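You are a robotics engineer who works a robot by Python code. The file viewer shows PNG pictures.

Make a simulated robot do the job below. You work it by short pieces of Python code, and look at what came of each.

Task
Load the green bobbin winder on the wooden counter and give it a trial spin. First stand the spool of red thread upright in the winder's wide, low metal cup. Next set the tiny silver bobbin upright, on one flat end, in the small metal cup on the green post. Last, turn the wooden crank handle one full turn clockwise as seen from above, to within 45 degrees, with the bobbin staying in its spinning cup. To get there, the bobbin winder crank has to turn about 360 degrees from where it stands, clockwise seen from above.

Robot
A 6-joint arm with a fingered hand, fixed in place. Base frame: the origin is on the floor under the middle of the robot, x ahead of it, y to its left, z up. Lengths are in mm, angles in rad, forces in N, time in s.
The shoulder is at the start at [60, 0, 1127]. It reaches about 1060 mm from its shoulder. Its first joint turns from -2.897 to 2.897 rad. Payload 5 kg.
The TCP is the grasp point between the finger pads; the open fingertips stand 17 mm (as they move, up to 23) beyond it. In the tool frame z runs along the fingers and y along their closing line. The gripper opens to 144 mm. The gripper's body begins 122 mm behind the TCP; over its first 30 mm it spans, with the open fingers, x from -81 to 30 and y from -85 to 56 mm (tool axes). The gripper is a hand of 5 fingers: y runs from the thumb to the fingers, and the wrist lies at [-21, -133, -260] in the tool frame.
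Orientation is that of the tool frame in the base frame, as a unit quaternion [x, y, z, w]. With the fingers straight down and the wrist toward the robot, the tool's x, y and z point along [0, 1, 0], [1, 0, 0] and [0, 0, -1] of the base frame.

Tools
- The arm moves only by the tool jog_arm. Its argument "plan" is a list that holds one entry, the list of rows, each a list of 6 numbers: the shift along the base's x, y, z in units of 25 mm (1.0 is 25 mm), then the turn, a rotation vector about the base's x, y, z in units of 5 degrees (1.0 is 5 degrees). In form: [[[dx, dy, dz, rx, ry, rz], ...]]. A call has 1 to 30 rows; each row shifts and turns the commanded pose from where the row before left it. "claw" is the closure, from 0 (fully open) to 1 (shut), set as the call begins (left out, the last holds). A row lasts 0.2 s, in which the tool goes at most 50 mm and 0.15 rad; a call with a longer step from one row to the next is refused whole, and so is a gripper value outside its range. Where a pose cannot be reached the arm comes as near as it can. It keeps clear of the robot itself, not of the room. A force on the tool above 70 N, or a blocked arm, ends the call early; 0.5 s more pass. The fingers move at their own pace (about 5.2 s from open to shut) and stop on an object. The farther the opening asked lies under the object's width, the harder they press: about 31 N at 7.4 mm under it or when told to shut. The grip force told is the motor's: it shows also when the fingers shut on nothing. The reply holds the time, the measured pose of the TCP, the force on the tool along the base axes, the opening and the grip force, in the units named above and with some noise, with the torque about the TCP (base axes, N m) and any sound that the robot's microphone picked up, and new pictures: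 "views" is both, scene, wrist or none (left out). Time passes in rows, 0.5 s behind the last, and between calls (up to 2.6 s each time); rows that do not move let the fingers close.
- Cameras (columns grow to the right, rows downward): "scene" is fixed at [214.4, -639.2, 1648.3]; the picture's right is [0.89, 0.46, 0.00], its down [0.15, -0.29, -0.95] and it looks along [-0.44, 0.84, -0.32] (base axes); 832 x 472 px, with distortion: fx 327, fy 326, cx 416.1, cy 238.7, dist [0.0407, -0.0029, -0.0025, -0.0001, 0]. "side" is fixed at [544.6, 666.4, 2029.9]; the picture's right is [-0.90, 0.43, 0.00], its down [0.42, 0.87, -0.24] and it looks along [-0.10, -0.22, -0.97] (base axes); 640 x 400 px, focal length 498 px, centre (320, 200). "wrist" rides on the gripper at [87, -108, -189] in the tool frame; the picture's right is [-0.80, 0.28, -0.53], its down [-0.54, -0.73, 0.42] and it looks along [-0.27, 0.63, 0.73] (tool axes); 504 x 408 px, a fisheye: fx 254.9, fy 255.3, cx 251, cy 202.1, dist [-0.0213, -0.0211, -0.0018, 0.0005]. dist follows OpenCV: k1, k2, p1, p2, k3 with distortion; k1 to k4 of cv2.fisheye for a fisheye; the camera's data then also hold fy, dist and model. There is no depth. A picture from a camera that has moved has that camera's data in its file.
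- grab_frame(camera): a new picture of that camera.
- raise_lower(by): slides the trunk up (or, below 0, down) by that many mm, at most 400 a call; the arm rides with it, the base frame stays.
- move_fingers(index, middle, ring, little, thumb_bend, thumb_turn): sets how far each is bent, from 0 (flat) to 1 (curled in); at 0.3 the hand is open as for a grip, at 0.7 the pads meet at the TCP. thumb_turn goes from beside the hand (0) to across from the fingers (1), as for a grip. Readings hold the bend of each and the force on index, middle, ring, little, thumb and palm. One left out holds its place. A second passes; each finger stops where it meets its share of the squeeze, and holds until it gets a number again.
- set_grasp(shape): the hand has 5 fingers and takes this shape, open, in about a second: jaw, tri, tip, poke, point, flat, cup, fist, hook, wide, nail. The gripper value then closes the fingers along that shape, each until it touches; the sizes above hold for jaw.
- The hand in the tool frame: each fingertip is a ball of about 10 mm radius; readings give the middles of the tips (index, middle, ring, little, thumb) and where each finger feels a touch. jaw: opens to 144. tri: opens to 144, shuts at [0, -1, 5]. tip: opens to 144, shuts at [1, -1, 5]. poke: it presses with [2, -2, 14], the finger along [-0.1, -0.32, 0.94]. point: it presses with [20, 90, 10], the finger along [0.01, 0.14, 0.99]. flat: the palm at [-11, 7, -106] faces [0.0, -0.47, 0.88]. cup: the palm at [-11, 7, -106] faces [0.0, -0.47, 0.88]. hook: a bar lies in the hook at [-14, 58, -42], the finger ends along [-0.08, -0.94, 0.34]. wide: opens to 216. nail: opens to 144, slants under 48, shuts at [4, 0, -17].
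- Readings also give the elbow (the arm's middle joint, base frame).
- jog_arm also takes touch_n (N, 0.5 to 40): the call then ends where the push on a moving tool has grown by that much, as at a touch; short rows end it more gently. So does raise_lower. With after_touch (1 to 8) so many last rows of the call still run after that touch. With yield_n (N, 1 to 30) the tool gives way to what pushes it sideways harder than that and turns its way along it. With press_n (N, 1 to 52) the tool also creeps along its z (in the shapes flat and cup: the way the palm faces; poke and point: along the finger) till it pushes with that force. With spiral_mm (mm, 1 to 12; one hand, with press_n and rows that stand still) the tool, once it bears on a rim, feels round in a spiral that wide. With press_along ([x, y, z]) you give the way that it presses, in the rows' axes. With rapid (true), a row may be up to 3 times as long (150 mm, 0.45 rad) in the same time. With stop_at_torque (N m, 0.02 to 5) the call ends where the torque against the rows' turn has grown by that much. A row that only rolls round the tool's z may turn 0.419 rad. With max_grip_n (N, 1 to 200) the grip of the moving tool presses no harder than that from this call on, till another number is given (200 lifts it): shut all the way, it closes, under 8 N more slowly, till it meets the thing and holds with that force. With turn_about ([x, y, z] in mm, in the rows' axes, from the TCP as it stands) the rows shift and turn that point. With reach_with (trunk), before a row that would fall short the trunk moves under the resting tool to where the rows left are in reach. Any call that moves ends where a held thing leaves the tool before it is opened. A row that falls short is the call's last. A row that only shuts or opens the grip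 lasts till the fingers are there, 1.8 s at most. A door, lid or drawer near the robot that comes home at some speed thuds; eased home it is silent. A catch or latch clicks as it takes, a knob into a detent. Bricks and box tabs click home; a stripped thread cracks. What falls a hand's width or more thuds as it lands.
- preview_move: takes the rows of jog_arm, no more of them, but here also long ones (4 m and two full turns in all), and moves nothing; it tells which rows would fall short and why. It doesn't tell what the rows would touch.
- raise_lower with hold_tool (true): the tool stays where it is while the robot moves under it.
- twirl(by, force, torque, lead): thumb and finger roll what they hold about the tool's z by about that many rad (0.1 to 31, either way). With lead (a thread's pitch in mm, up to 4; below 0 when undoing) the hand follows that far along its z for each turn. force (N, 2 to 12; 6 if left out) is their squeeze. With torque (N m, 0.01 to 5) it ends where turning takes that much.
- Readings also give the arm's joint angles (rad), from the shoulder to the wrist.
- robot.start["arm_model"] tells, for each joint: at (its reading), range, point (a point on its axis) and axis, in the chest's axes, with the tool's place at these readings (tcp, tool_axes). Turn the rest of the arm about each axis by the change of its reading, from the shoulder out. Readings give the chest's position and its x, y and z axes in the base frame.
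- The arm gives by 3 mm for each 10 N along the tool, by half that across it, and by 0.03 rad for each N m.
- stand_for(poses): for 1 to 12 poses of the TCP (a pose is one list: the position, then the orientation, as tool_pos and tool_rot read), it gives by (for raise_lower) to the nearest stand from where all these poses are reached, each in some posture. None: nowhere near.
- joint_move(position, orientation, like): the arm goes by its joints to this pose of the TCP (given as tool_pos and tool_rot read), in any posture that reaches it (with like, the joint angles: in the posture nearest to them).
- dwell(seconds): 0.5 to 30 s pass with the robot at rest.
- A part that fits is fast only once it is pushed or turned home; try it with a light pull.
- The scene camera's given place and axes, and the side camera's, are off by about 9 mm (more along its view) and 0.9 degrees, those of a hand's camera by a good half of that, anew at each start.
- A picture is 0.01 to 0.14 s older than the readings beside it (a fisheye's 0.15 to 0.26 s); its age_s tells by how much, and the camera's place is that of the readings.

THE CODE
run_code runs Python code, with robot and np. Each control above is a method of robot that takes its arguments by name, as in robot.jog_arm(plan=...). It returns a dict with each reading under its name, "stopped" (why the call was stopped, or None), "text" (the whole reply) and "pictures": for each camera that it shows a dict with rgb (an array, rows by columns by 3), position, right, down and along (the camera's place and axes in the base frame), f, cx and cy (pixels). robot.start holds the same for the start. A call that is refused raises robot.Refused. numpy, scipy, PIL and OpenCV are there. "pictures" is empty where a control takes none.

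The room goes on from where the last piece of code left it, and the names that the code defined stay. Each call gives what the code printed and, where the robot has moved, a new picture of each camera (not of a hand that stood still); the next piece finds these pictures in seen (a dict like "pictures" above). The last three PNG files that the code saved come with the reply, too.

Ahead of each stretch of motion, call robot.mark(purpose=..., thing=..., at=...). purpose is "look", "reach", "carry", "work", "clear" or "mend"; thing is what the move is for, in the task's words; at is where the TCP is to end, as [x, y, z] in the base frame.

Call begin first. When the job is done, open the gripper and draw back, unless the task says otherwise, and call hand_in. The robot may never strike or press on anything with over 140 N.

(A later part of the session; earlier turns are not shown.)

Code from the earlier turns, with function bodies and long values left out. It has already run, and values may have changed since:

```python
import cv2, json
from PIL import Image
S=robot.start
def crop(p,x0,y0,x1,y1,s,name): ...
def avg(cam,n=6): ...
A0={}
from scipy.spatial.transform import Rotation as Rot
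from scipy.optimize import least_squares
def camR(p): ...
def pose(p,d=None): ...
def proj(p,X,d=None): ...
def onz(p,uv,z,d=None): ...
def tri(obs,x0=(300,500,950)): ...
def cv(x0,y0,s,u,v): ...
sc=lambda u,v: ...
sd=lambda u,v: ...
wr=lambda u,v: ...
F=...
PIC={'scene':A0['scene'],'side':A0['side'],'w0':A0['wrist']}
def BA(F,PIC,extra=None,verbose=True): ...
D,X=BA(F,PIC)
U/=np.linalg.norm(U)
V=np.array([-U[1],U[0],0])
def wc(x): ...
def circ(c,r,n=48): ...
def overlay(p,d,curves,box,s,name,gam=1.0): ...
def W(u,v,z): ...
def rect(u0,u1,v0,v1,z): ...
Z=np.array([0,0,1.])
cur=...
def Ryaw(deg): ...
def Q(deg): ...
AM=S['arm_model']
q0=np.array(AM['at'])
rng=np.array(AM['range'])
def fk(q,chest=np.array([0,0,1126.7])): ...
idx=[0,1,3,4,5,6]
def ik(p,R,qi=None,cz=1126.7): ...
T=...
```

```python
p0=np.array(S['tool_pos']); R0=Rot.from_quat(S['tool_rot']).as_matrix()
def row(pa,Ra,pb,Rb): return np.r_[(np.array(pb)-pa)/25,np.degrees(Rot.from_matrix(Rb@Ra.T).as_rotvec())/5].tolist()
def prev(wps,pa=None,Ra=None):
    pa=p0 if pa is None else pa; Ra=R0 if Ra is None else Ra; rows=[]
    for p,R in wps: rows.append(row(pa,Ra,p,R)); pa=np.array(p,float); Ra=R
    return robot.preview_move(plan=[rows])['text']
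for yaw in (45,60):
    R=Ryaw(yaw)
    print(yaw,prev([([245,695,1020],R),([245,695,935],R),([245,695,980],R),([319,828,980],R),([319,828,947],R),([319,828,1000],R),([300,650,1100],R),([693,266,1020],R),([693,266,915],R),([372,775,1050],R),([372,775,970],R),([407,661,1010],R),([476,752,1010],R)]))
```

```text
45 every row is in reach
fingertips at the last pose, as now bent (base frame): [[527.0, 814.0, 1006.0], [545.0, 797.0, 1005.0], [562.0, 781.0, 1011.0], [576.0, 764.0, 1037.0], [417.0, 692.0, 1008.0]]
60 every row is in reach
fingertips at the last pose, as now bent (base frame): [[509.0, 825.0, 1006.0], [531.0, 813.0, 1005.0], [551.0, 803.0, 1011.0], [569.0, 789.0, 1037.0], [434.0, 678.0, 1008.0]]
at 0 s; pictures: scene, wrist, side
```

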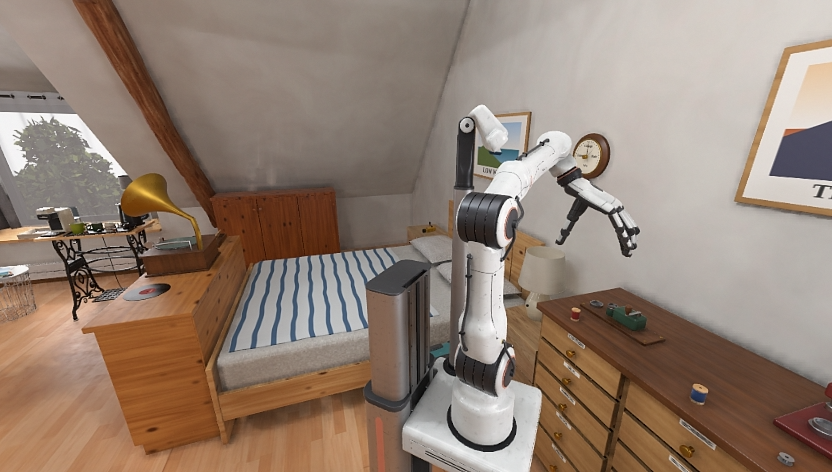

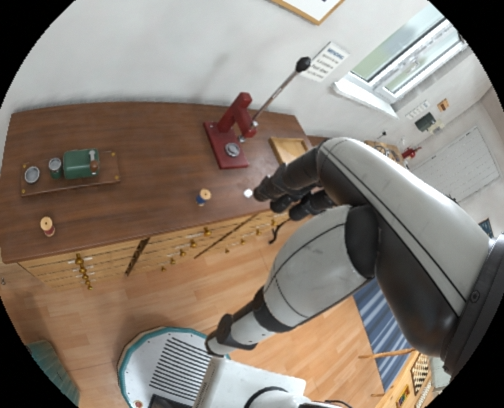

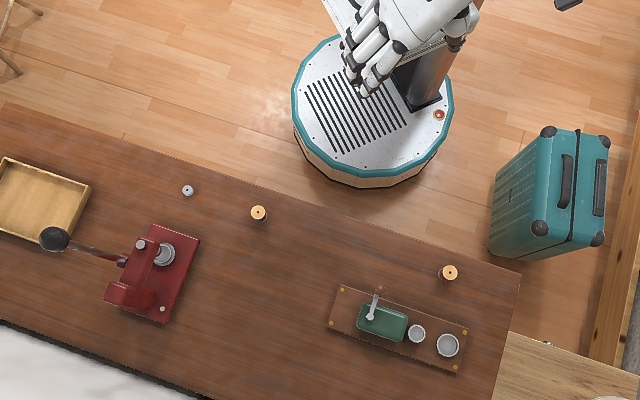

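```python
from scipy.interpolate import CubicSpline
from scipy.spatial.transform import Slerp
cmd={'p':p0.copy(),'R':R0.copy()}
def show(r):
    print(r['text'])
def rows_to(pts,Rs):
    pa,Ra=cmd['p'],cmd['R']; rows=[]
    for p,R in zip(pts,Rs): rows.append(row(pa,Ra,p,R)); pa=np.array(p,float); Ra=R
    return rows
def bez(ctrl,s):
    c=[np.array(x,float) for x in ctrl]
    while len(c)>1: c=[(1-s)*a+s*b for a,b in zip(c[:-1],c[1:])]
    return c[0]
def path(p,R=None,via=(),n=10,ease=True):
    R=cmd['R'] if R is None else R
    ctrl=[cmd['p']]+list(via)+[p]; ss=np.linspace(0,1,300); dense=np.array([bez(ctrl,s) for s in ss])
    L=np.r_[0,np.cumsum(np.linalg.norm(np.diff(dense,axis=0),axis=1))]; L=L/max(L[-1],1e-9)
    t=np.arange(1,n+1)/n; e=(0.75*(t*t*(3-2*t))+0.25*t) if ease else t
    pts=[bez(ctrl,np.interp(x,L,ss)) for x in e]; pts[-1]=np.array(p,float)
    sl=Slerp([0,1],Rot.from_matrix([cmd['R'],R])); Rs=[sl(min(1,x)).as_matrix() for x in e]
    return pts,Rs
def run(pts,Rs,**kw):
    global last
    r=robot.jog_arm(plan=[rows_to(pts,Rs)],**kw); last=r
    if r['stopped']:
        print('STOPPED',r['stopped']); cmd['p']=np.array(r['tool_pos'],float); cmd['R']=Rot.from_quat(r['tool_rot']).as_matrix()
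    else: cmd['p']=np.array(pts[-1],float); cmd['R']=Rs[-1]
    return r
def go(p,R=None,via=(),n=10,ease=True,**kw):
    pts,Rs=path(p,R,via,n,ease); return run(pts,Rs,**kw)
robot.mark(purpose='reach',thing='spool of red thread',at=[245,695,936])
r=robot.set_grasp(shape='tri'); print(r['fingertips'])
r=go([245,693,1005],Ryaw(45),via=[[246,680,1150]],n=15,claw=0.52); show(r)
```

```text
[[11.8, 80.9, 4.7], [-13.1, 81.9, 5.6], [-36.2, -10.1, -70.9], [-52.2, -12.9, -78.8], [-0.9, -82.7, 3.2]]
t: 5.0
tool_pos: [245.7, 691.3, 1006.8]
tool_rot: [0.384, 0.923, 0.0, -0.003]
contact_force: [0.7, -0.1, 0.5]
torque: [0.0, 0.01, 0.01]
gripper_width: 68.2
finger_force: 0.2
shape: tri
bend: [0.51, 0.51, 0.95, 0.96, 0.51, 1.0]
finger forces: [0.0, 0.0, 0.0, 0.0, 0.0, 0.1]
fingertips: [[11.6, 44.1, 5.9], [-13.5, 45.4, 5.4], [-34.6, -9.7, -77.8], [-52.1, -11.3, -88.1], [0.3, -45.3, 3.9]]
joint angles: [-1.388, 0.504, 0.0, 1.532, -0.794, 0.742, 0.819]
elbow: [97.2, 199.9, 1417.7]
joints allow a turn about the tool's z of: [1.396, -0.349]
trunk travel left (down, up): [-536.0, 54.0]
chest position: [-0.4, 3.8, 1126.1]
chest axes: [[1.0, 0.0, 0.0], [0.0, 1.0, -0.0022], [0.0, 0.0022, 1.0]]
at 5 s; pictures: scene, wrist, side
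```

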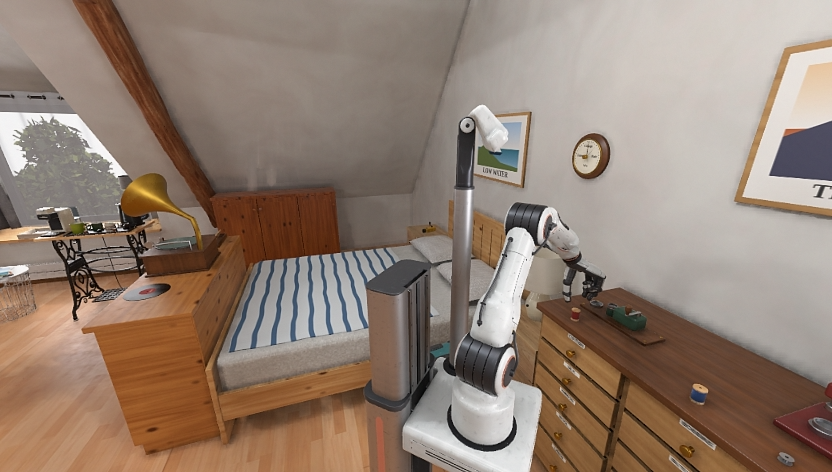

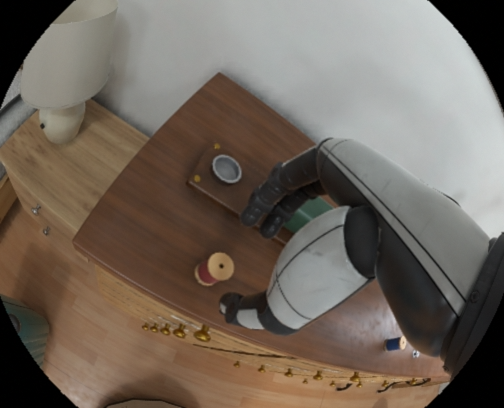

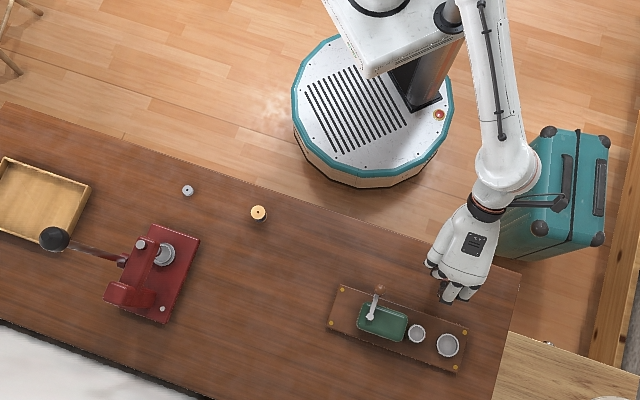

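```python
PIC['w1'],r=avg('wrist',6); print({k:v for k,v in PIC['w1'].items() if k!='rgb'}, r.keys())
print(seen['wrist']['position'])
crop(PIC['w1'],175,130,305,330,6,'a.png')
crop(PIC['w1'],370,320,440,370,12,'b.png')
for k in X: print(k,proj(PIC['w1'],X[k],D['wrist']))
def tips(r):
    R=Rot.from_quat(r['tool_rot']).as_matrix(); return np.array(r['tool_pos'])+np.array(r['fingertips'])@R.T
def ball(p,c,rad,d=None):
    R,t=pose(p,d); n=(c-t)/np.linalg.norm(c-t); a=np.cross(n,[0.3,0.5,0.1]); a/=np.linalg.norm(a); b=np.cross(n,a); th=np.linspace(0,2*np.pi,33)
    return c+rad*(np.outer(np.cos(th),a)+np.outer(np.sin(th),b))
tp=tips(last)
overlay(PIC['w1'],D['wrist'],[circ(X['red'],16),circ(X['red']-44*Z,16),circ(X['cupW'],24)]+[ball(PIC['w1'],tp[i],10) for i in (0,1,4)],(175,130,305,330),6,'c.png',.7)
```

```text
{'position': array([ 109.3,  677.1, 1195.6]), 'right': array([ 0.77, -0.37,  0.53]), 'down': array([-0.13, -0.9 , -0.42]), 'along': array([ 0.63,  0.25, -0.74]), 'f': 254.9, 'cx': 251.0, 'cy': 202.1, 'fy': 255.3, 'dist': array([-0.02, -0.02, -0.  ,  0.  ]), 'model': 'fisheye', 'age_s': 0.231} dict_keys(['stopped', 'text', 'taken', 'pictures'])
[ 109.3  677.1 1195.6]
red [218.37 268.35]
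blue [401.63 343.78]
bob [416.13 354.1 ]
s1 [194.13 180.29]
s2 [214.26 148.04]
s3 [333.13 269.21]
s4 [337.16 234.76]
cupW [224.43 170.23]
cupS [277.52 187.96]
hub [339.54 217.16]
knob [357.18 239.47]
at 5 s; pictures: a.png, b.png, c.png
```

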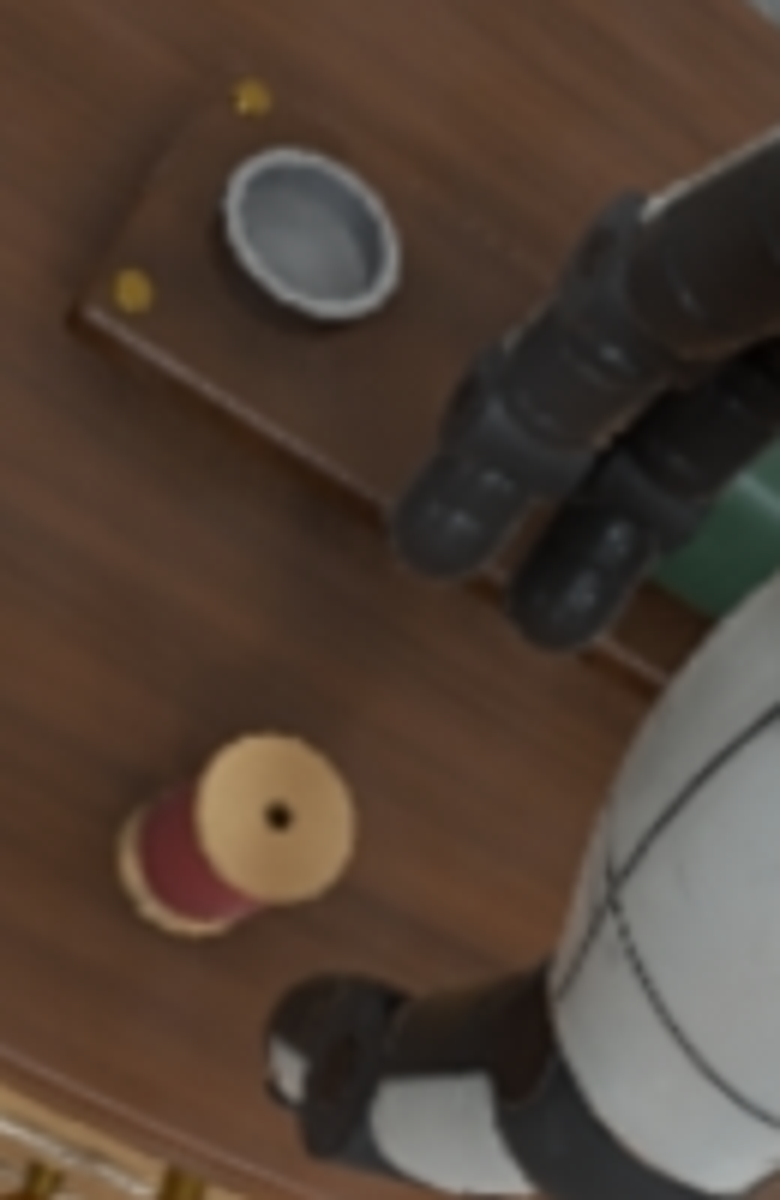

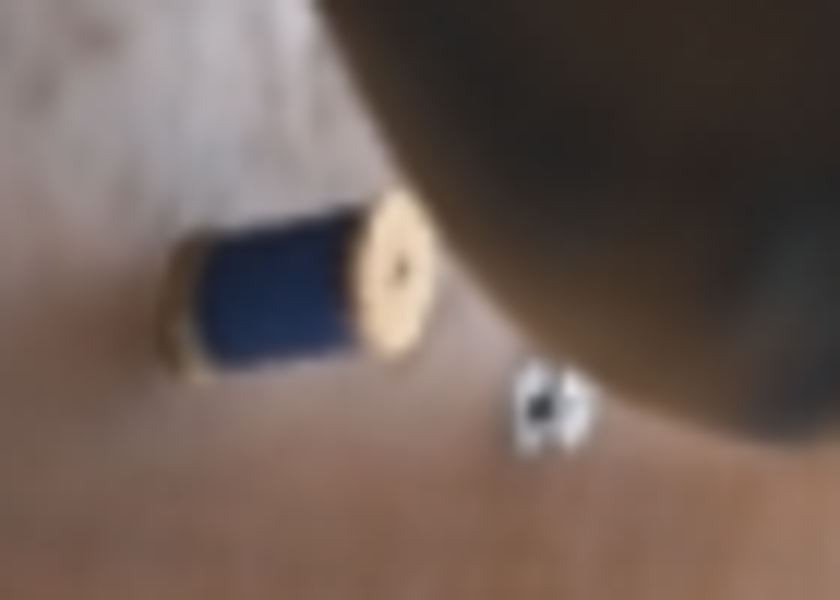

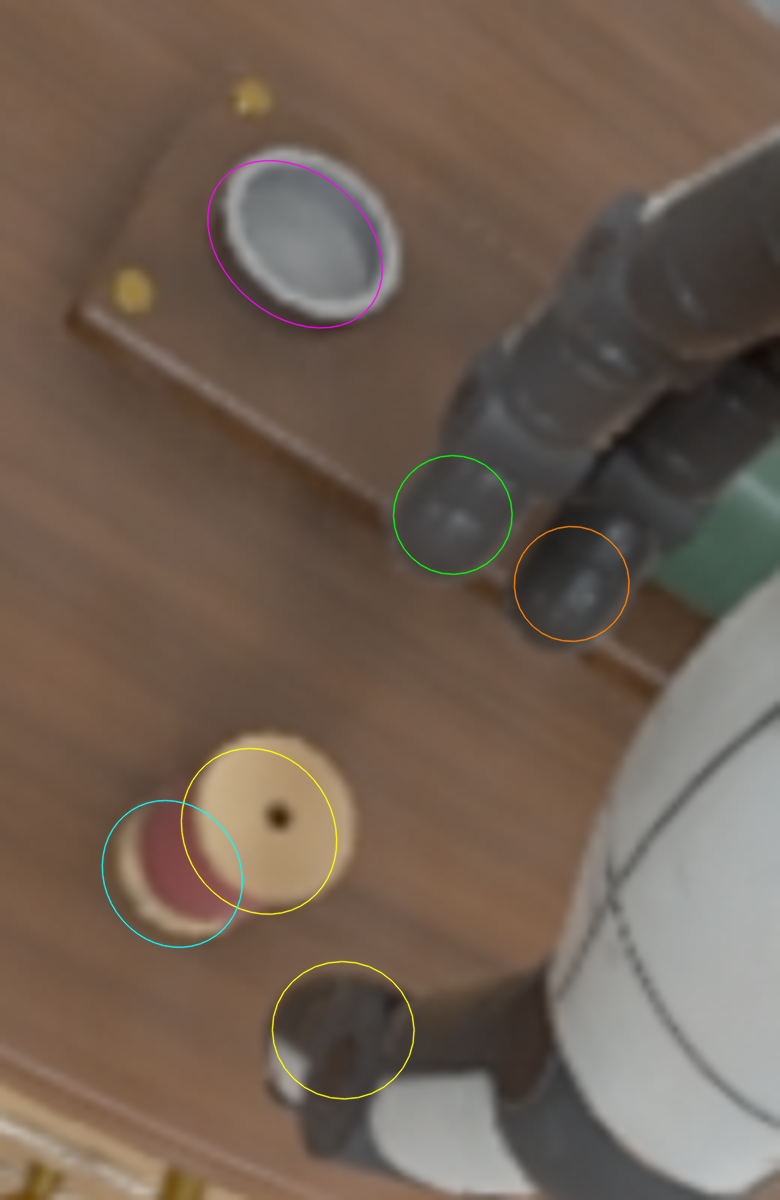

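```python
w=lambda u,v:cv(175,130,6,u,v)
F['red']['w1']=w(279,817); F['s1']['w1']=w(133,291); F['s2']['w1']=w(252,98); F['cupW']['w1']=w(314,232); F['blue']['w1']=cv(370,320,12,400,270)
D,X=BA(F,PIC)
overlay(PIC['w1'],D['w1'],[circ(X['red'],16),circ(X['red']-44*Z,16),circ(X['cupW'],24),circ(X['cupW'],20.5),circ(X['cupW']-9*Z,20.5)]+[ball(PIC['w1'],tp[i],10) for i in (0,1,4)],(175,130,305,330),6,'c.png',.7)
overlay(seen['scene'],D['scene'],[circ(X['red'],16)]+[ball(seen['scene'],tp[i],10) for i in (0,1,4)],(545,260,625,330),12,'a.png',.7)
```

```text
cost 7.600810094278755
scene [0.04 0.74 3.77] [0.34 0.05 0.52]
side [2.76 1.96 3.5 ] [-0.28 -0.02  0.01]
wrist [-0.46 -1.57 -1.62] [ 0.13 -0.04  0.27]
w0 [-0.37 -1.72 -1.64] [ 0.16 -0.02  0.33]
w1 [-0.57 -1.48 -1.63] [ 0.11 -0.06  0.24]
red [246.08 697.34 946.39] sd [2.34 2.4  4.03] {'scene': (-0.1, -0.1), 'side': (0.0, 0.1), 'w0': (0.1, 0.1), 'w1': (0.0, 0.0)}
blue [564.9  395.76 946.39] sd [3.22 2.81 4.03] {'scene': (0.1, -0.1), 'side': (-0.1, -0.0), 'w0': (-0.2, 0.2), 'w1': (0.0, -0.0)}
bob [691.99 269.14 913.27] sd [3.87 3.18 4.39] {'scene': (-0.1, 0.1), 'side': (-0.0, 0.0), 'w0': (0.1, -0.2)}
s1 [272.3  823.51 917.16] sd [2.52 2.98 4.25] {'scene': (0.0, -0.1), 'side': (-0.1, 0.1), 'w0': (0.0, 0.1), 'w1': (-0.0, -0.0)}
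s2 [325.17 877.07 917.16] sd [2.75 3.27 4.25] {'side': (0.0, -0.0), 'w0': (-0.1, -0.2), 'w1': (-0.1, 0.1)}
s3 [469.43 627.93 917.13] sd [2.96 2.79 4.25] {'scene': (0.2, -0.2), 'side': (0.1, -0.1), 'w0': (-0.0, -0.1)}
s4 [522.82 681.34 917.17] sd [3.16 2.99 4.25] {'scene': (0.0, 0.0), 'side': (0.0, 0.1), 'w0': (0.1, 0.2)}
cupW [320.08 829.56 927.5 ] sd [2.67 3.04 4.22] {'scene': (-0.2, 0.1), 'side': (-0.1, -0.1), 'w0': (-0.0, -0.2), 'w1': (-0.0, -0.0)}
cupS [373.04 776.81 959.67] sd [2.73 2.87 4.22] {'scene': (0.2, 0.1), 'side': (0.1, -0.1), 'w0': (-0.1, -0.0)}
hub [447.28 704.03 986.41] sd [2.86 2.75 4.08] {'scene': (-0.1, 0.0), 'side': (0.0, 0.0), 'w0': (0.1, -0.0)}
knob [ 407.33  663.48 1023.  ] sd [2.83 2.73 4.33] {'scene': (-0.3, 0.6), 'side': (0.3, -0.2), 'w0': (0.2, -0.6)}
at 5 s; pictures: c.png, a.png
```

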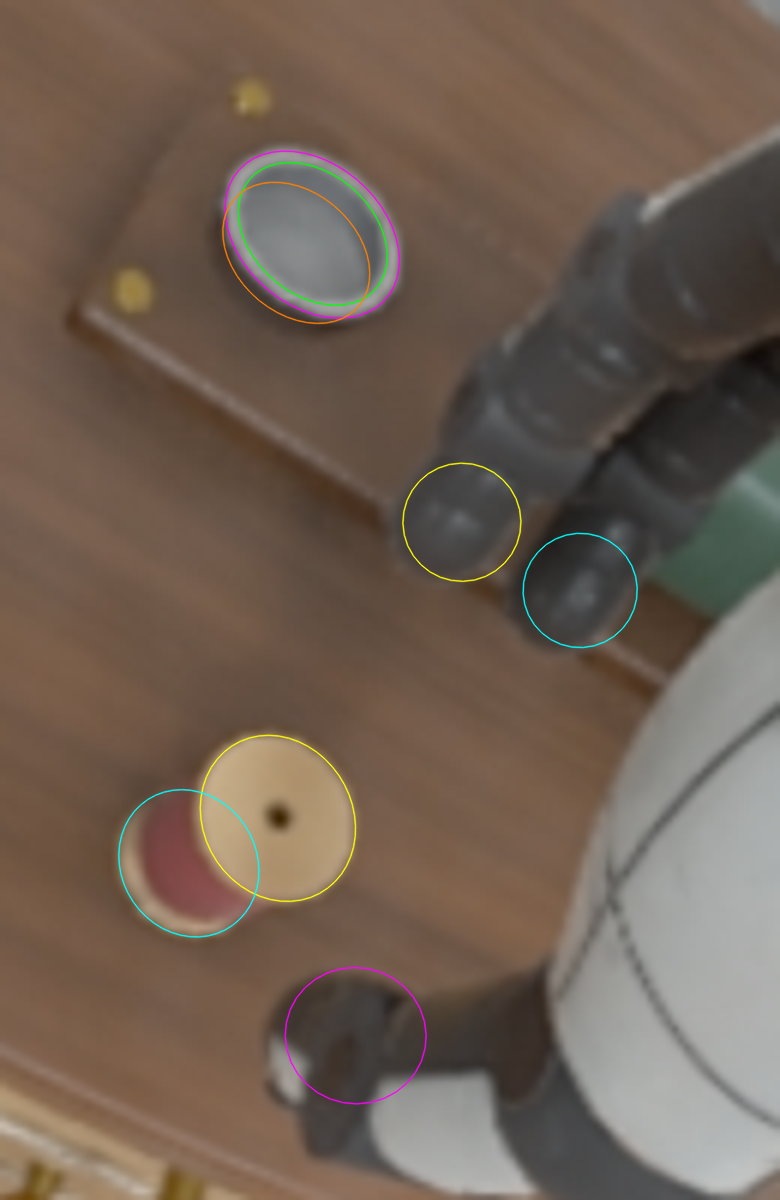

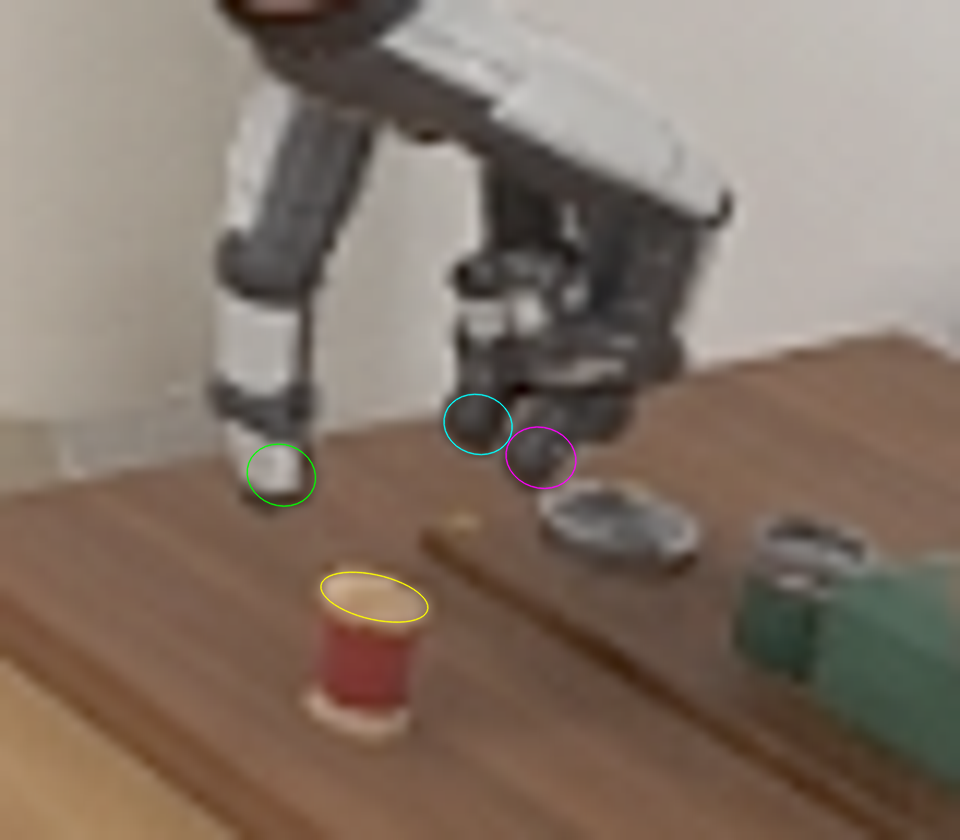

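```python
r=go([246.3,697.5,936],via=[[246.3,697.5,985]],n=6,claw=0.63); show(r)
PIC['w2'],_=avg('wrist',6); tp=tips(last)
overlay(PIC['w2'],D['wrist'],[circ(X['red'],16),circ(X['red']-44*Z,16),circ(X['cupW'],24)]+[ball(PIC['w2'],tp[i],10) for i in (0,1,4)],(190,110,320,310),6,'c.png',.7)
crop(PIC['w2'],190,110,320,310,6,'b.png')
p,_=avg('scene',3)
overlay(p,D['scene'],[circ(X['red'],16)]+[ball(p,tp[i],10) for i in (0,1,4)],(545,270,625,340),12,'a.png',.7)
```

```text
t: 6.8
tool_pos: [245.6, 695.3, 936.6]
tool_rot: [0.384, 0.923, 0.0, -0.002]
contact_force: [-0.6, -0.1, 0.2]
torque: [0.03, 0.04, 0.0]
gripper_width: 52.6
finger_force: 0.1
shape: tri
bend: [0.55, 0.55, 0.95, 0.96, 0.56, 1.0]
finger forces: [0.0, 0.0, 0.1, 0.0, 0.1, 0.0]
fingertips: [[11.9, 36.2, 6.5], [-13.2, 37.0, 5.4], [-36.4, -10.2, -80.2], [-51.4, -11.6, -88.4], [-0.5, -37.8, 4.7]]
joint angles: [-1.388, 0.602, 0.0, 1.566, -0.88, 0.621, 0.995]
elbow: [100.2, 233.8, 1399.6]
joints allow a turn about the tool's z of: [1.396, -0.349]
trunk travel left (down, up): [-536.0, 54.0]
chest position: [-0.4, 3.9, 1126.1]
chest axes: [[1.0, 0.0, 0.0], [0.0, 1.0, -0.0023], [0.0, 0.0023, 1.0]]
at 7 s; pictures: scene, wrist, side, c.png, b.png, a.png
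```

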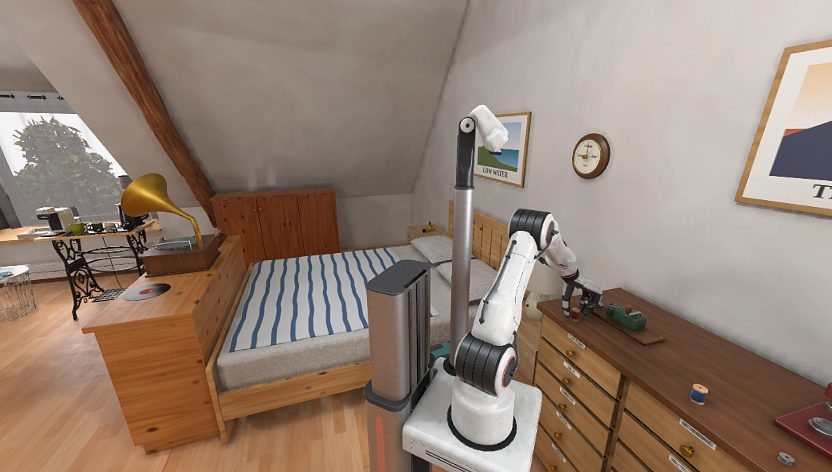

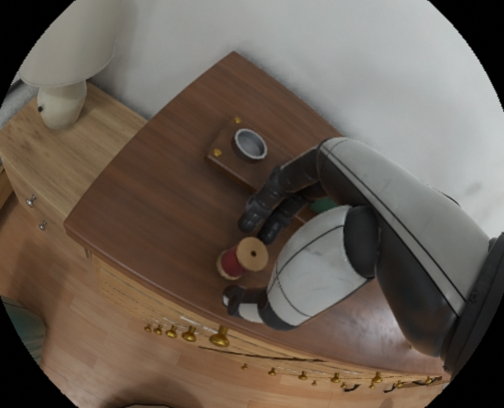

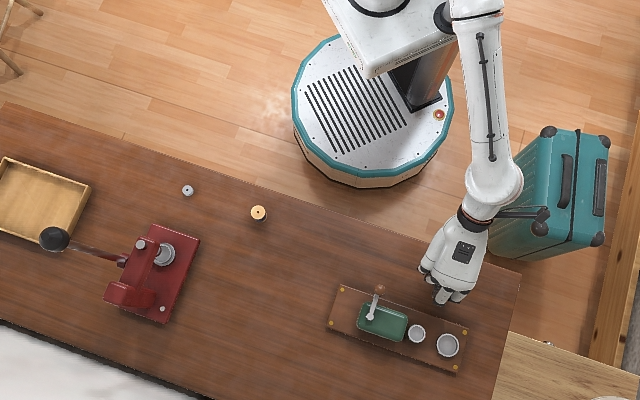

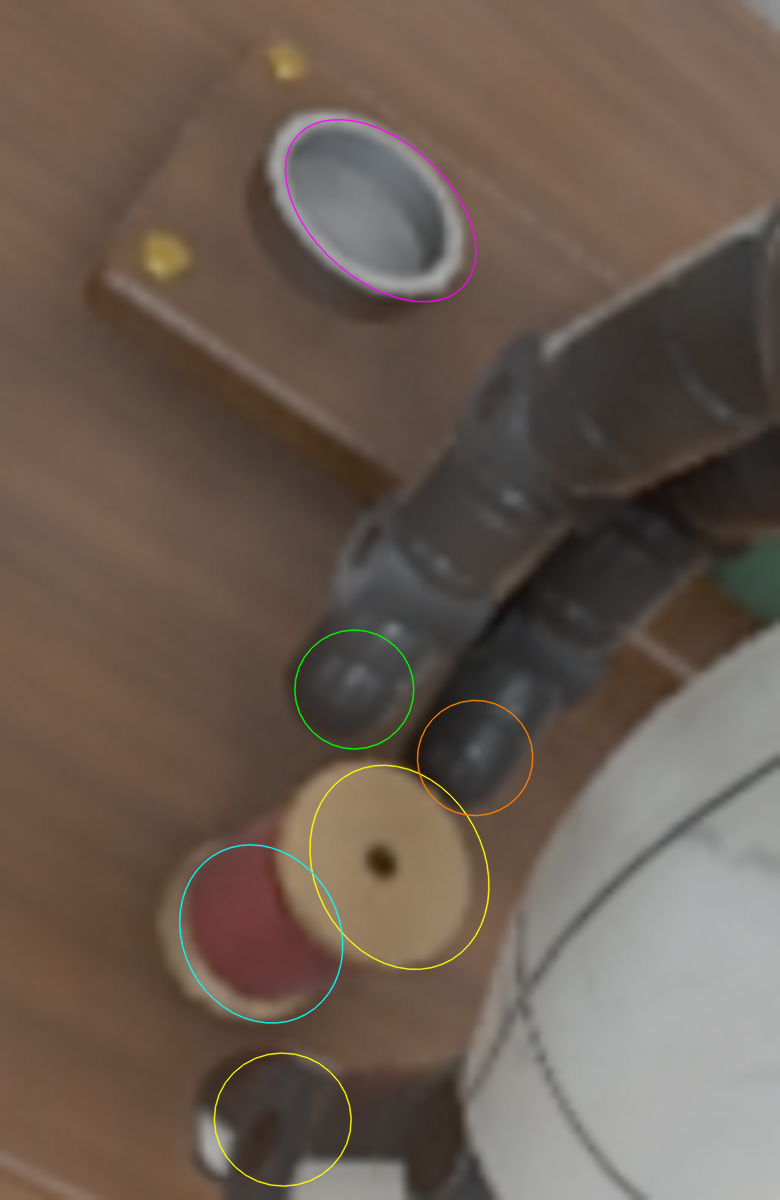

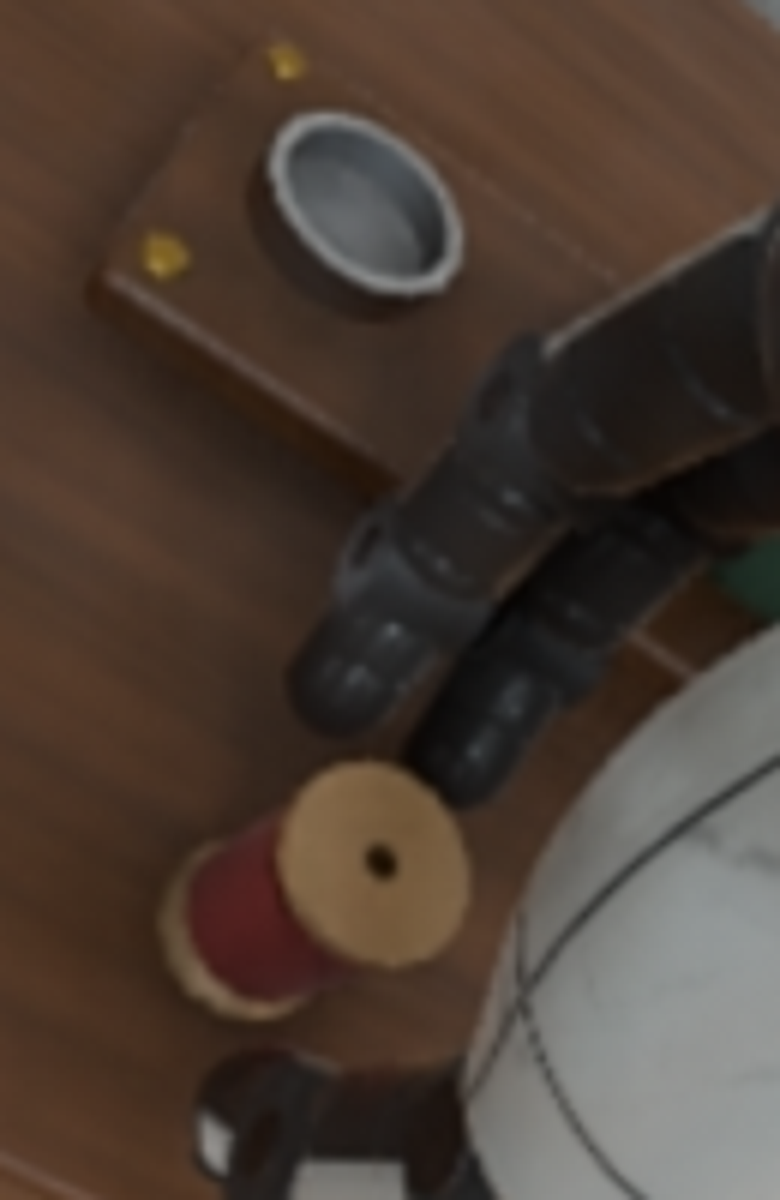

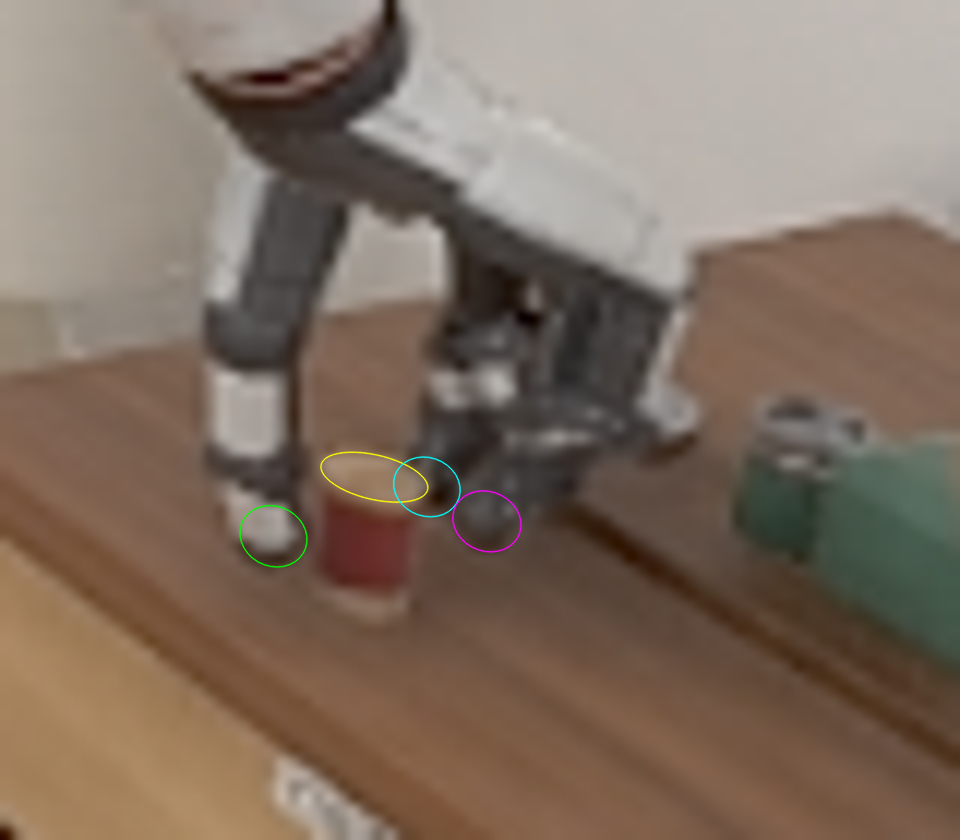

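```python
Rc0,tc0=pose(S['pictures']['wrist']); Rtc=R0.T@Rc0; ttc=R0.T@(tc0-p0); print(ttc)
def toolfrom(p):
    Rc,tc=pose(p); R=Rc@Rtc.T; return tc-R@ttc,R
for k in ['w0','w1','w2']:
    t,R=toolfrom(PIC[k]); print(k,t,np.degrees(Rot.from_matrix(R@Ryaw(45 if k!='w0' else 0).T).as_rotvec()))
for i in range(3):
    r=robot.grab_frame(camera='wrist'); t,R=toolfrom(r['pictures']['wrist']); print(t,np.degrees(Rot.from_matrix(R@Ryaw(45).T).as_rotvec()))
w=lambda u,v:cv(190,110,6,u,v)
F['red']['w2']=w(381,861); F['s1']['w2']=w(165,256); F['s2']['w2']=w(286,62); F['cupW']['w2']=w(368,203)
def BA(F,PIC,extra=None,verbose=True,sp=1.0,sr=.003):
    names=list(F); X0=[tri([(PIC[c],uv,None) for c,uv in F[k].items()])[0] for k in names]
    ws=[c for c in PIC if c.startswith('w')]
    def unpack(v):
        D={'scene':v[0:6],'side':v[6:12],'wrist':v[12:18]}
        for i,c in enumerate(ws): D[c]=v[12:18]+v[18+6*i:24+6*i]
        n=18+6*len(ws); X={k:v[n+3*i:n+3*i+3] for i,k in enumerate(names)}
        return D,X
    sg=np.r_[5,5,8,[0.009]*3]
    by={c:[k for k in names if c in F[k]] for c in PIC}
    def res(v):
        D,X=unpack(v); r=[v[0:6]/sg,v[6:12]/sg,v[12:18]/(sg*.55)]
        for i,c in enumerate(ws): r.append(v[18+6*i:24+6*i]/np.r_[sp,sp,sp,sr,sr,sr])
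        for c,ks in by.items():
            if ks: r.append(((proj(PIC[c],np.array([X[k] for k in ks]),D[c])-np.array([F[k][c] for k in ks]))/np.array([[0.7 if k=='knob' else 0.3] for k in ks])).ravel())
        zs=np.array([X[k][2] for k in ['s1','s2','s3','s4']]); r.append((zs-zs.mean())/0.2)
        r.append([(X['red'][2]-X['blue'][2])/0.5])
        if extra: r.append(extra(D,X))
        return np.concatenate(r)
    s=least_squares(res,np.r_[np.zeros(18+6*len(ws)),np.ravel(X0)],x_scale='jac'); D,X=unpack(s.x)
    C=np.linalg.inv(s.jac.T@s.jac); sdv=np.sqrt(np.diag(C)); n=18+6*len(ws)
    if verbose:
        print('cost',s.cost)
        for c in D: print(c,D[c][:3],np.degrees(D[c][3:]))
        for i,k in enumerate(names): print(k,X[k],'sd',sdv[n+3*i:n+3*i+3],{c:tuple(np.round(proj(PIC[c],X[k],D[c])-uv,1).tolist()) for c,uv in F[k].items()})
    return D,X
t2,R2=toolfrom(PIC['w2']); tipw=t2+np.array(last['fingertips'])@R2.T
TIPOBS=[('w2',tipw[0],w(340,686)),('w2',tipw[1],w(460,756))]
def ex(D,X): return np.concatenate([(proj(PIC[c],x,D['wrist'])-uv)/1.2 for c,x,uv in TIPOBS])
D,X=BA(F,PIC,ex); print(ex(D,X))
def intool(c,x):
    Rc,tc=pose(PIC[c],D[c]); q=(np.asarray(x)-tc)@Rc; Rm,tm=pose(PIC[c],D['wrist']); xw=Rm@q+tm; t,R=toolfrom(PIC[c]); return R.T@(xw-t),xw
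print(intool('w2',X['red']))
```

```text
[  86.93 -108.43 -189.58]
w0 [ 251.9  381.2 1327.8] [-0.08 -0.08 -0.  ]
w1 [ 246.31  692.59 1005.23] [ 0.19  0.35 -0.15]
w2 [245.09 697.62 937.48] [ 0.05  0.23 -0.06]
[245.09 697.62 937.48] [ 0.05  0.23 -0.06]
[245.09 697.62 937.48] [ 0.05  0.23 -0.06]
[245.09 697.62 937.48] [ 0.05  0.23 -0.06]
cost 9.882554759773587
scene [0.32 0.46 0.58] [ 0.34 -0.    0.46]
side [1.85 1.6  0.49] [-0.39 -0.03 -0.09]
wrist [ 1.31 -3.26 -1.62] [ 0.1  -0.13  0.15]
w0 [ 1.34 -3.54 -1.84] [ 0.18 -0.18  0.24]
w1 [ 0.35 -3.29 -1.91] [ 0.08 -0.27  0.14]
w2 [ 2.2  -2.85 -1.24] [-0.01 -0.01  0.12]
red [246.75 698.84 946.03] sd [2.35 1.24 3.22] {'scene': (-0.1, -0.1), 'side': (-0.0, 0.1), 'w0': (0.1, 0.1), 'w1': (-0.1, 0.0), 'w2': (0.0, -0.0)}
blue [566.94 397.07 946.03] sd [3.17 1.81 3.22] {'scene': (0.2, -0.1), 'side': (-0.1, -0.0), 'w0': (-0.2, 0.2), 'w1': (0.0, 0.0)}
bob [694.61 270.37 912.64] sd [3.78 2.28 3.52] {'scene': (-0.1, 0.1), 'side': (-0.0, 0.0), 'w0': (0.2, -0.2)}
s1 [272.66 825.67 916.66] sd [2.52 1.71 3.39] {'scene': (-0.0, -0.1), 'side': (-0.0, 0.1), 'w0': (0.0, 0.1), 'w1': (-0.0, -0.0), 'w2': (0.1, 0.0)}
s2 [325.63 879.64 916.68] sd [2.73 1.95 3.39] {'side': (0.1, 0.0), 'w0': (-0.1, -0.2), 'w1': (-0.0, 0.0), 'w2': (-0.0, 0.2)}
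s3 [470.86 629.7  916.63] sd [2.92 1.56 3.39] {'scene': (0.2, -0.2), 'side': (0.1, -0.1), 'w0': (-0.0, -0.1)}
s4 [524.33 683.38 916.68] sd [3.1  1.71 3.39] {'scene': (-0.0, 0.1), 'side': (0.0, 0.1), 'w0': (0.1, 0.2)}
cupW [320.71 831.72 926.88] sd [2.66 1.74 3.36] {'scene': (-0.2, 0.1), 'side': (-0.2, -0.1), 'w0': (0.0, -0.1), 'w1': (-0.0, 0.0), 'w2': (-0.0, -0.1)}
cupS [373.93 778.84 959.42] sd [2.71 1.65 3.42] {'scene': (0.2, 0.1), 'side': (0.1, -0.1), 'w0': (-0.1, -0.0)}
hub [448.5  705.87 986.29] sd [2.81 1.55 3.27] {'scene': (-0.0, 0.0), 'side': (0.0, 0.0), 'w0': (0.1, -0.0)}
knob [ 408.5   665.05 1023.06] sd [2.79 1.75 3.66] {'scene': (-0.2, 0.6), 'side': (0.3, -0.2), 'w0': (0.1, -0.6)}
[ 0.03 -0.24  0.23 -0.4 ]
(array([ 1.34,  2.06, -8.4 ]), array([245.64, 700.02, 945.88]))
at 7 s; pictures: none, as the robot has not moved
```

```python
def hold(n,**kw): return run([cmd['p']]*n,[cmd['R']]*n,**kw)
r=hold(2,claw=1.0,max_grip_n=10); show(r)
p,_=avg('wrist',4); G1=p; tp=tips(last)
overlay(p,D['wrist'],[circ(X['red'],16),circ(X['red']-44*Z,16),circ(X['cupW'],24)]+[ball(p,tp[i],10) for i in (0,1,4)],(190,110,320,310),6,'c.png',.7)
```

```text
t: 9.1
tool_pos: [245.7, 695.2, 936.7]
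tool_rot: [0.384, 0.923, 0.0, -0.002]
contact_force: [0.5, -0.5, 0.4]
mean force: [0.11, 0.02, 0.39]
torque: [-0.01, -0.02, 0.03]
gripper_width: 22.5
finger_force: 8.9
shape: tri
bend: [0.64, 0.64, 1.0, 1.0, 0.63, 1.0]
finger forces: [4.8, 3.8, 0.0, 0.1, 8.1, 0.0]
fingertips: [[11.8, 20.9, 6.0], [-12.0, 21.0, 4.7], [-35.3, -9.0, -88.5], [-51.8, -8.8, -97.1], [0.4, -23.6, 4.3]]
touch: [[8.2, 14.3, 5.4], [-8.2, 14.8, 4.8], -, -, [-0.6, -15.0, 4.9]]
joint angles: [-1.388, 0.602, 0.0, 1.566, -0.881, 0.621, 0.997]
elbow: [102.7, 227.2, 1399.0]
joints allow a turn about the tool's z of: [1.396, -0.349]
trunk travel left (down, up): [-536.0, 54.0]
chest position: [-0.4, 3.9, 1126.1]
chest axes: [[1.0, 0.0, 0.0], [0.0, 1.0, -0.0023], [0.0, 0.0023, 1.0]]
at 9 s; pictures: scene, wrist, side, c.png
```

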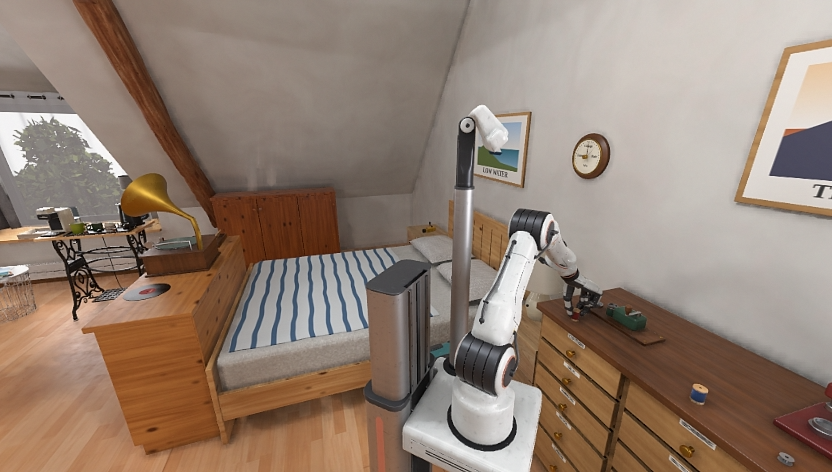

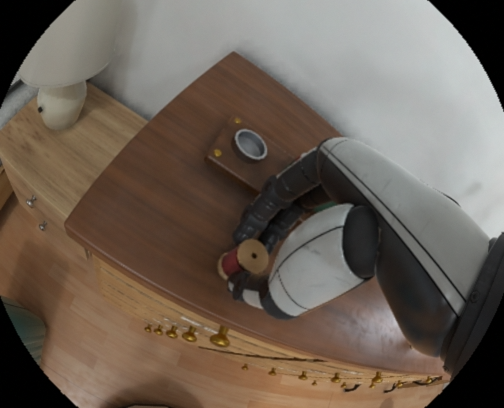

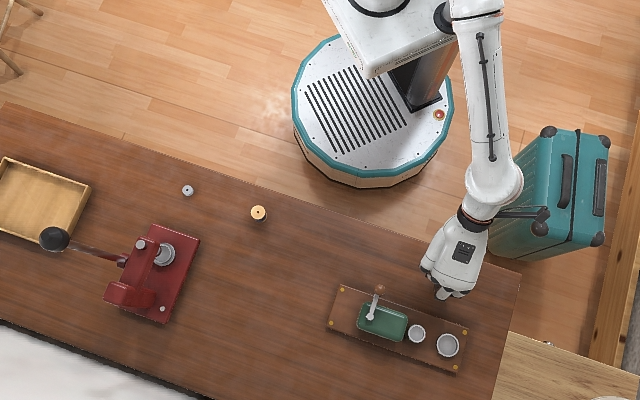

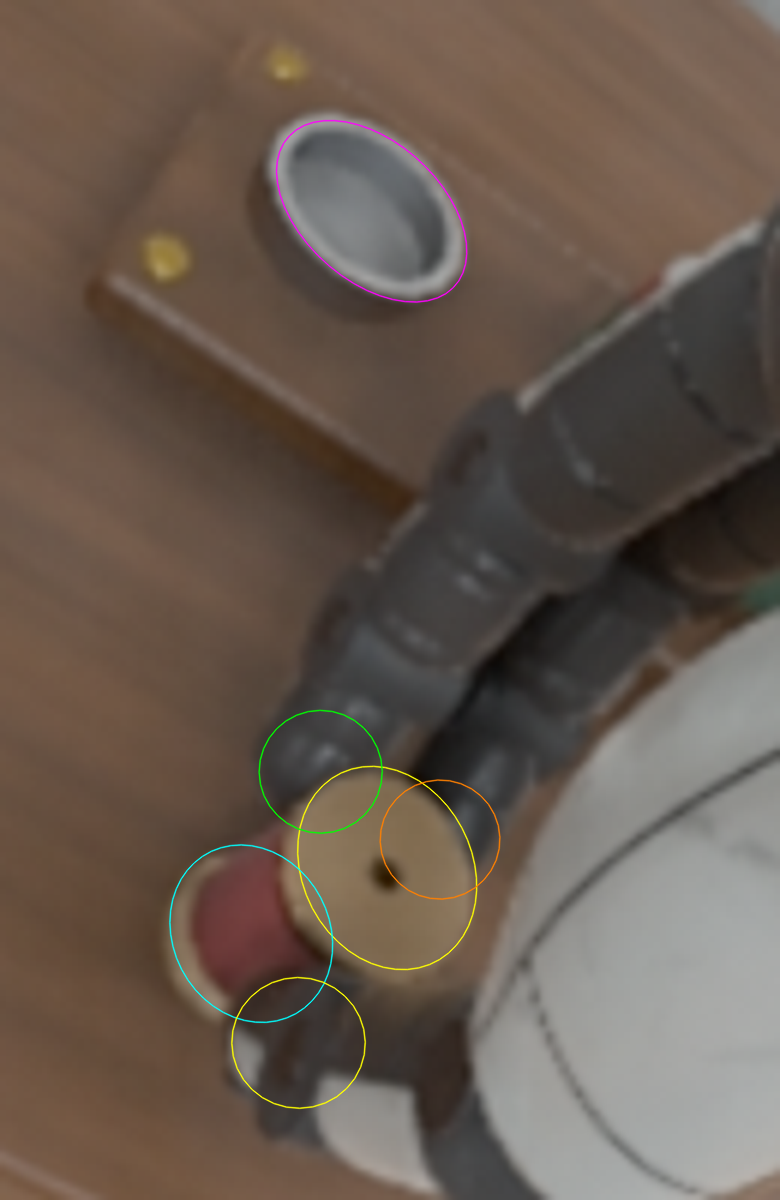

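```python
print(toolfrom(G1)[0])
robot.mark(purpose='carry',thing='spool of red thread',at=[320,832,952])
r=go([320.2,832.0,970],via=[[246.3,697.5,1005],[290,778,995]],n=11); show(r)
PIC['w3'],_=avg('wrist',6); p=PIC['w3']; t3,R3=toolfrom(p); print(t3)
top=t3+R3@[0,.9,-9]; bot=t3+R3@[0,.9,35]
overlay(p,D['wrist'],[circ(top,16),circ(bot,16),circ(X['cupW'],24),[X['s1']],[X['s2']]],(160,190,300,330),7,'c.png',.7)
crop(p,160,190,300,330,7,'b.png')
ps,_=avg('scene',3)
overlay(ps,D['scene'],[circ(bot,16),circ(X['cupW'],24)],(565,265,645,335),12,'a.png',.7)
```

```text
[245.11 697.6  937.59]
t: 12.5
tool_pos: [320.0, 830.8, 969.8]
tool_rot: [0.384, 0.924, 0.0, 0.0]
contact_force: [-0.1, 0.8, -0.7]
torque: [-0.02, 0.01, -0.02]
gripper_width: 22.0
finger_force: 10.1
shape: tri
bend: [0.64, 0.64, 1.0, 1.0, 0.64, 1.0]
finger forces: [5.2, 4.5, 0.1, 0.0, 9.5, 0.0]
fingertips: [[11.8, 20.9, 6.0], [-11.5, 21.6, 4.8], [-35.0, -6.0, -93.6], [-51.5, -8.6, -100.1], [0.4, -23.6, 4.3]]
touch: [[9.5, 13.5, 5.3], [-8.8, 14.2, 4.9], -, -, [-0.6, -14.0, 3.8]]
joint angles: [-1.325, 1.073, 0.0, 0.663, -0.689, 1.019, 0.452]
elbow: [140.5, 317.9, 1261.6]
joints allow a turn about the tool's z of: [0.175, -0.873]
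trunk travel left (down, up): [-536.0, 54.0]
chest position: [-0.3, 3.4, 1127.9]
chest axes: [[1.0, 0.0, -0.0002], [0.0, 1.0, -0.0028], [0.0002, 0.0028, 1.0]]
[319.88 832.54 971.57]
at 13 s; pictures: scene, wrist, side, c.png, b.png, a.png
```

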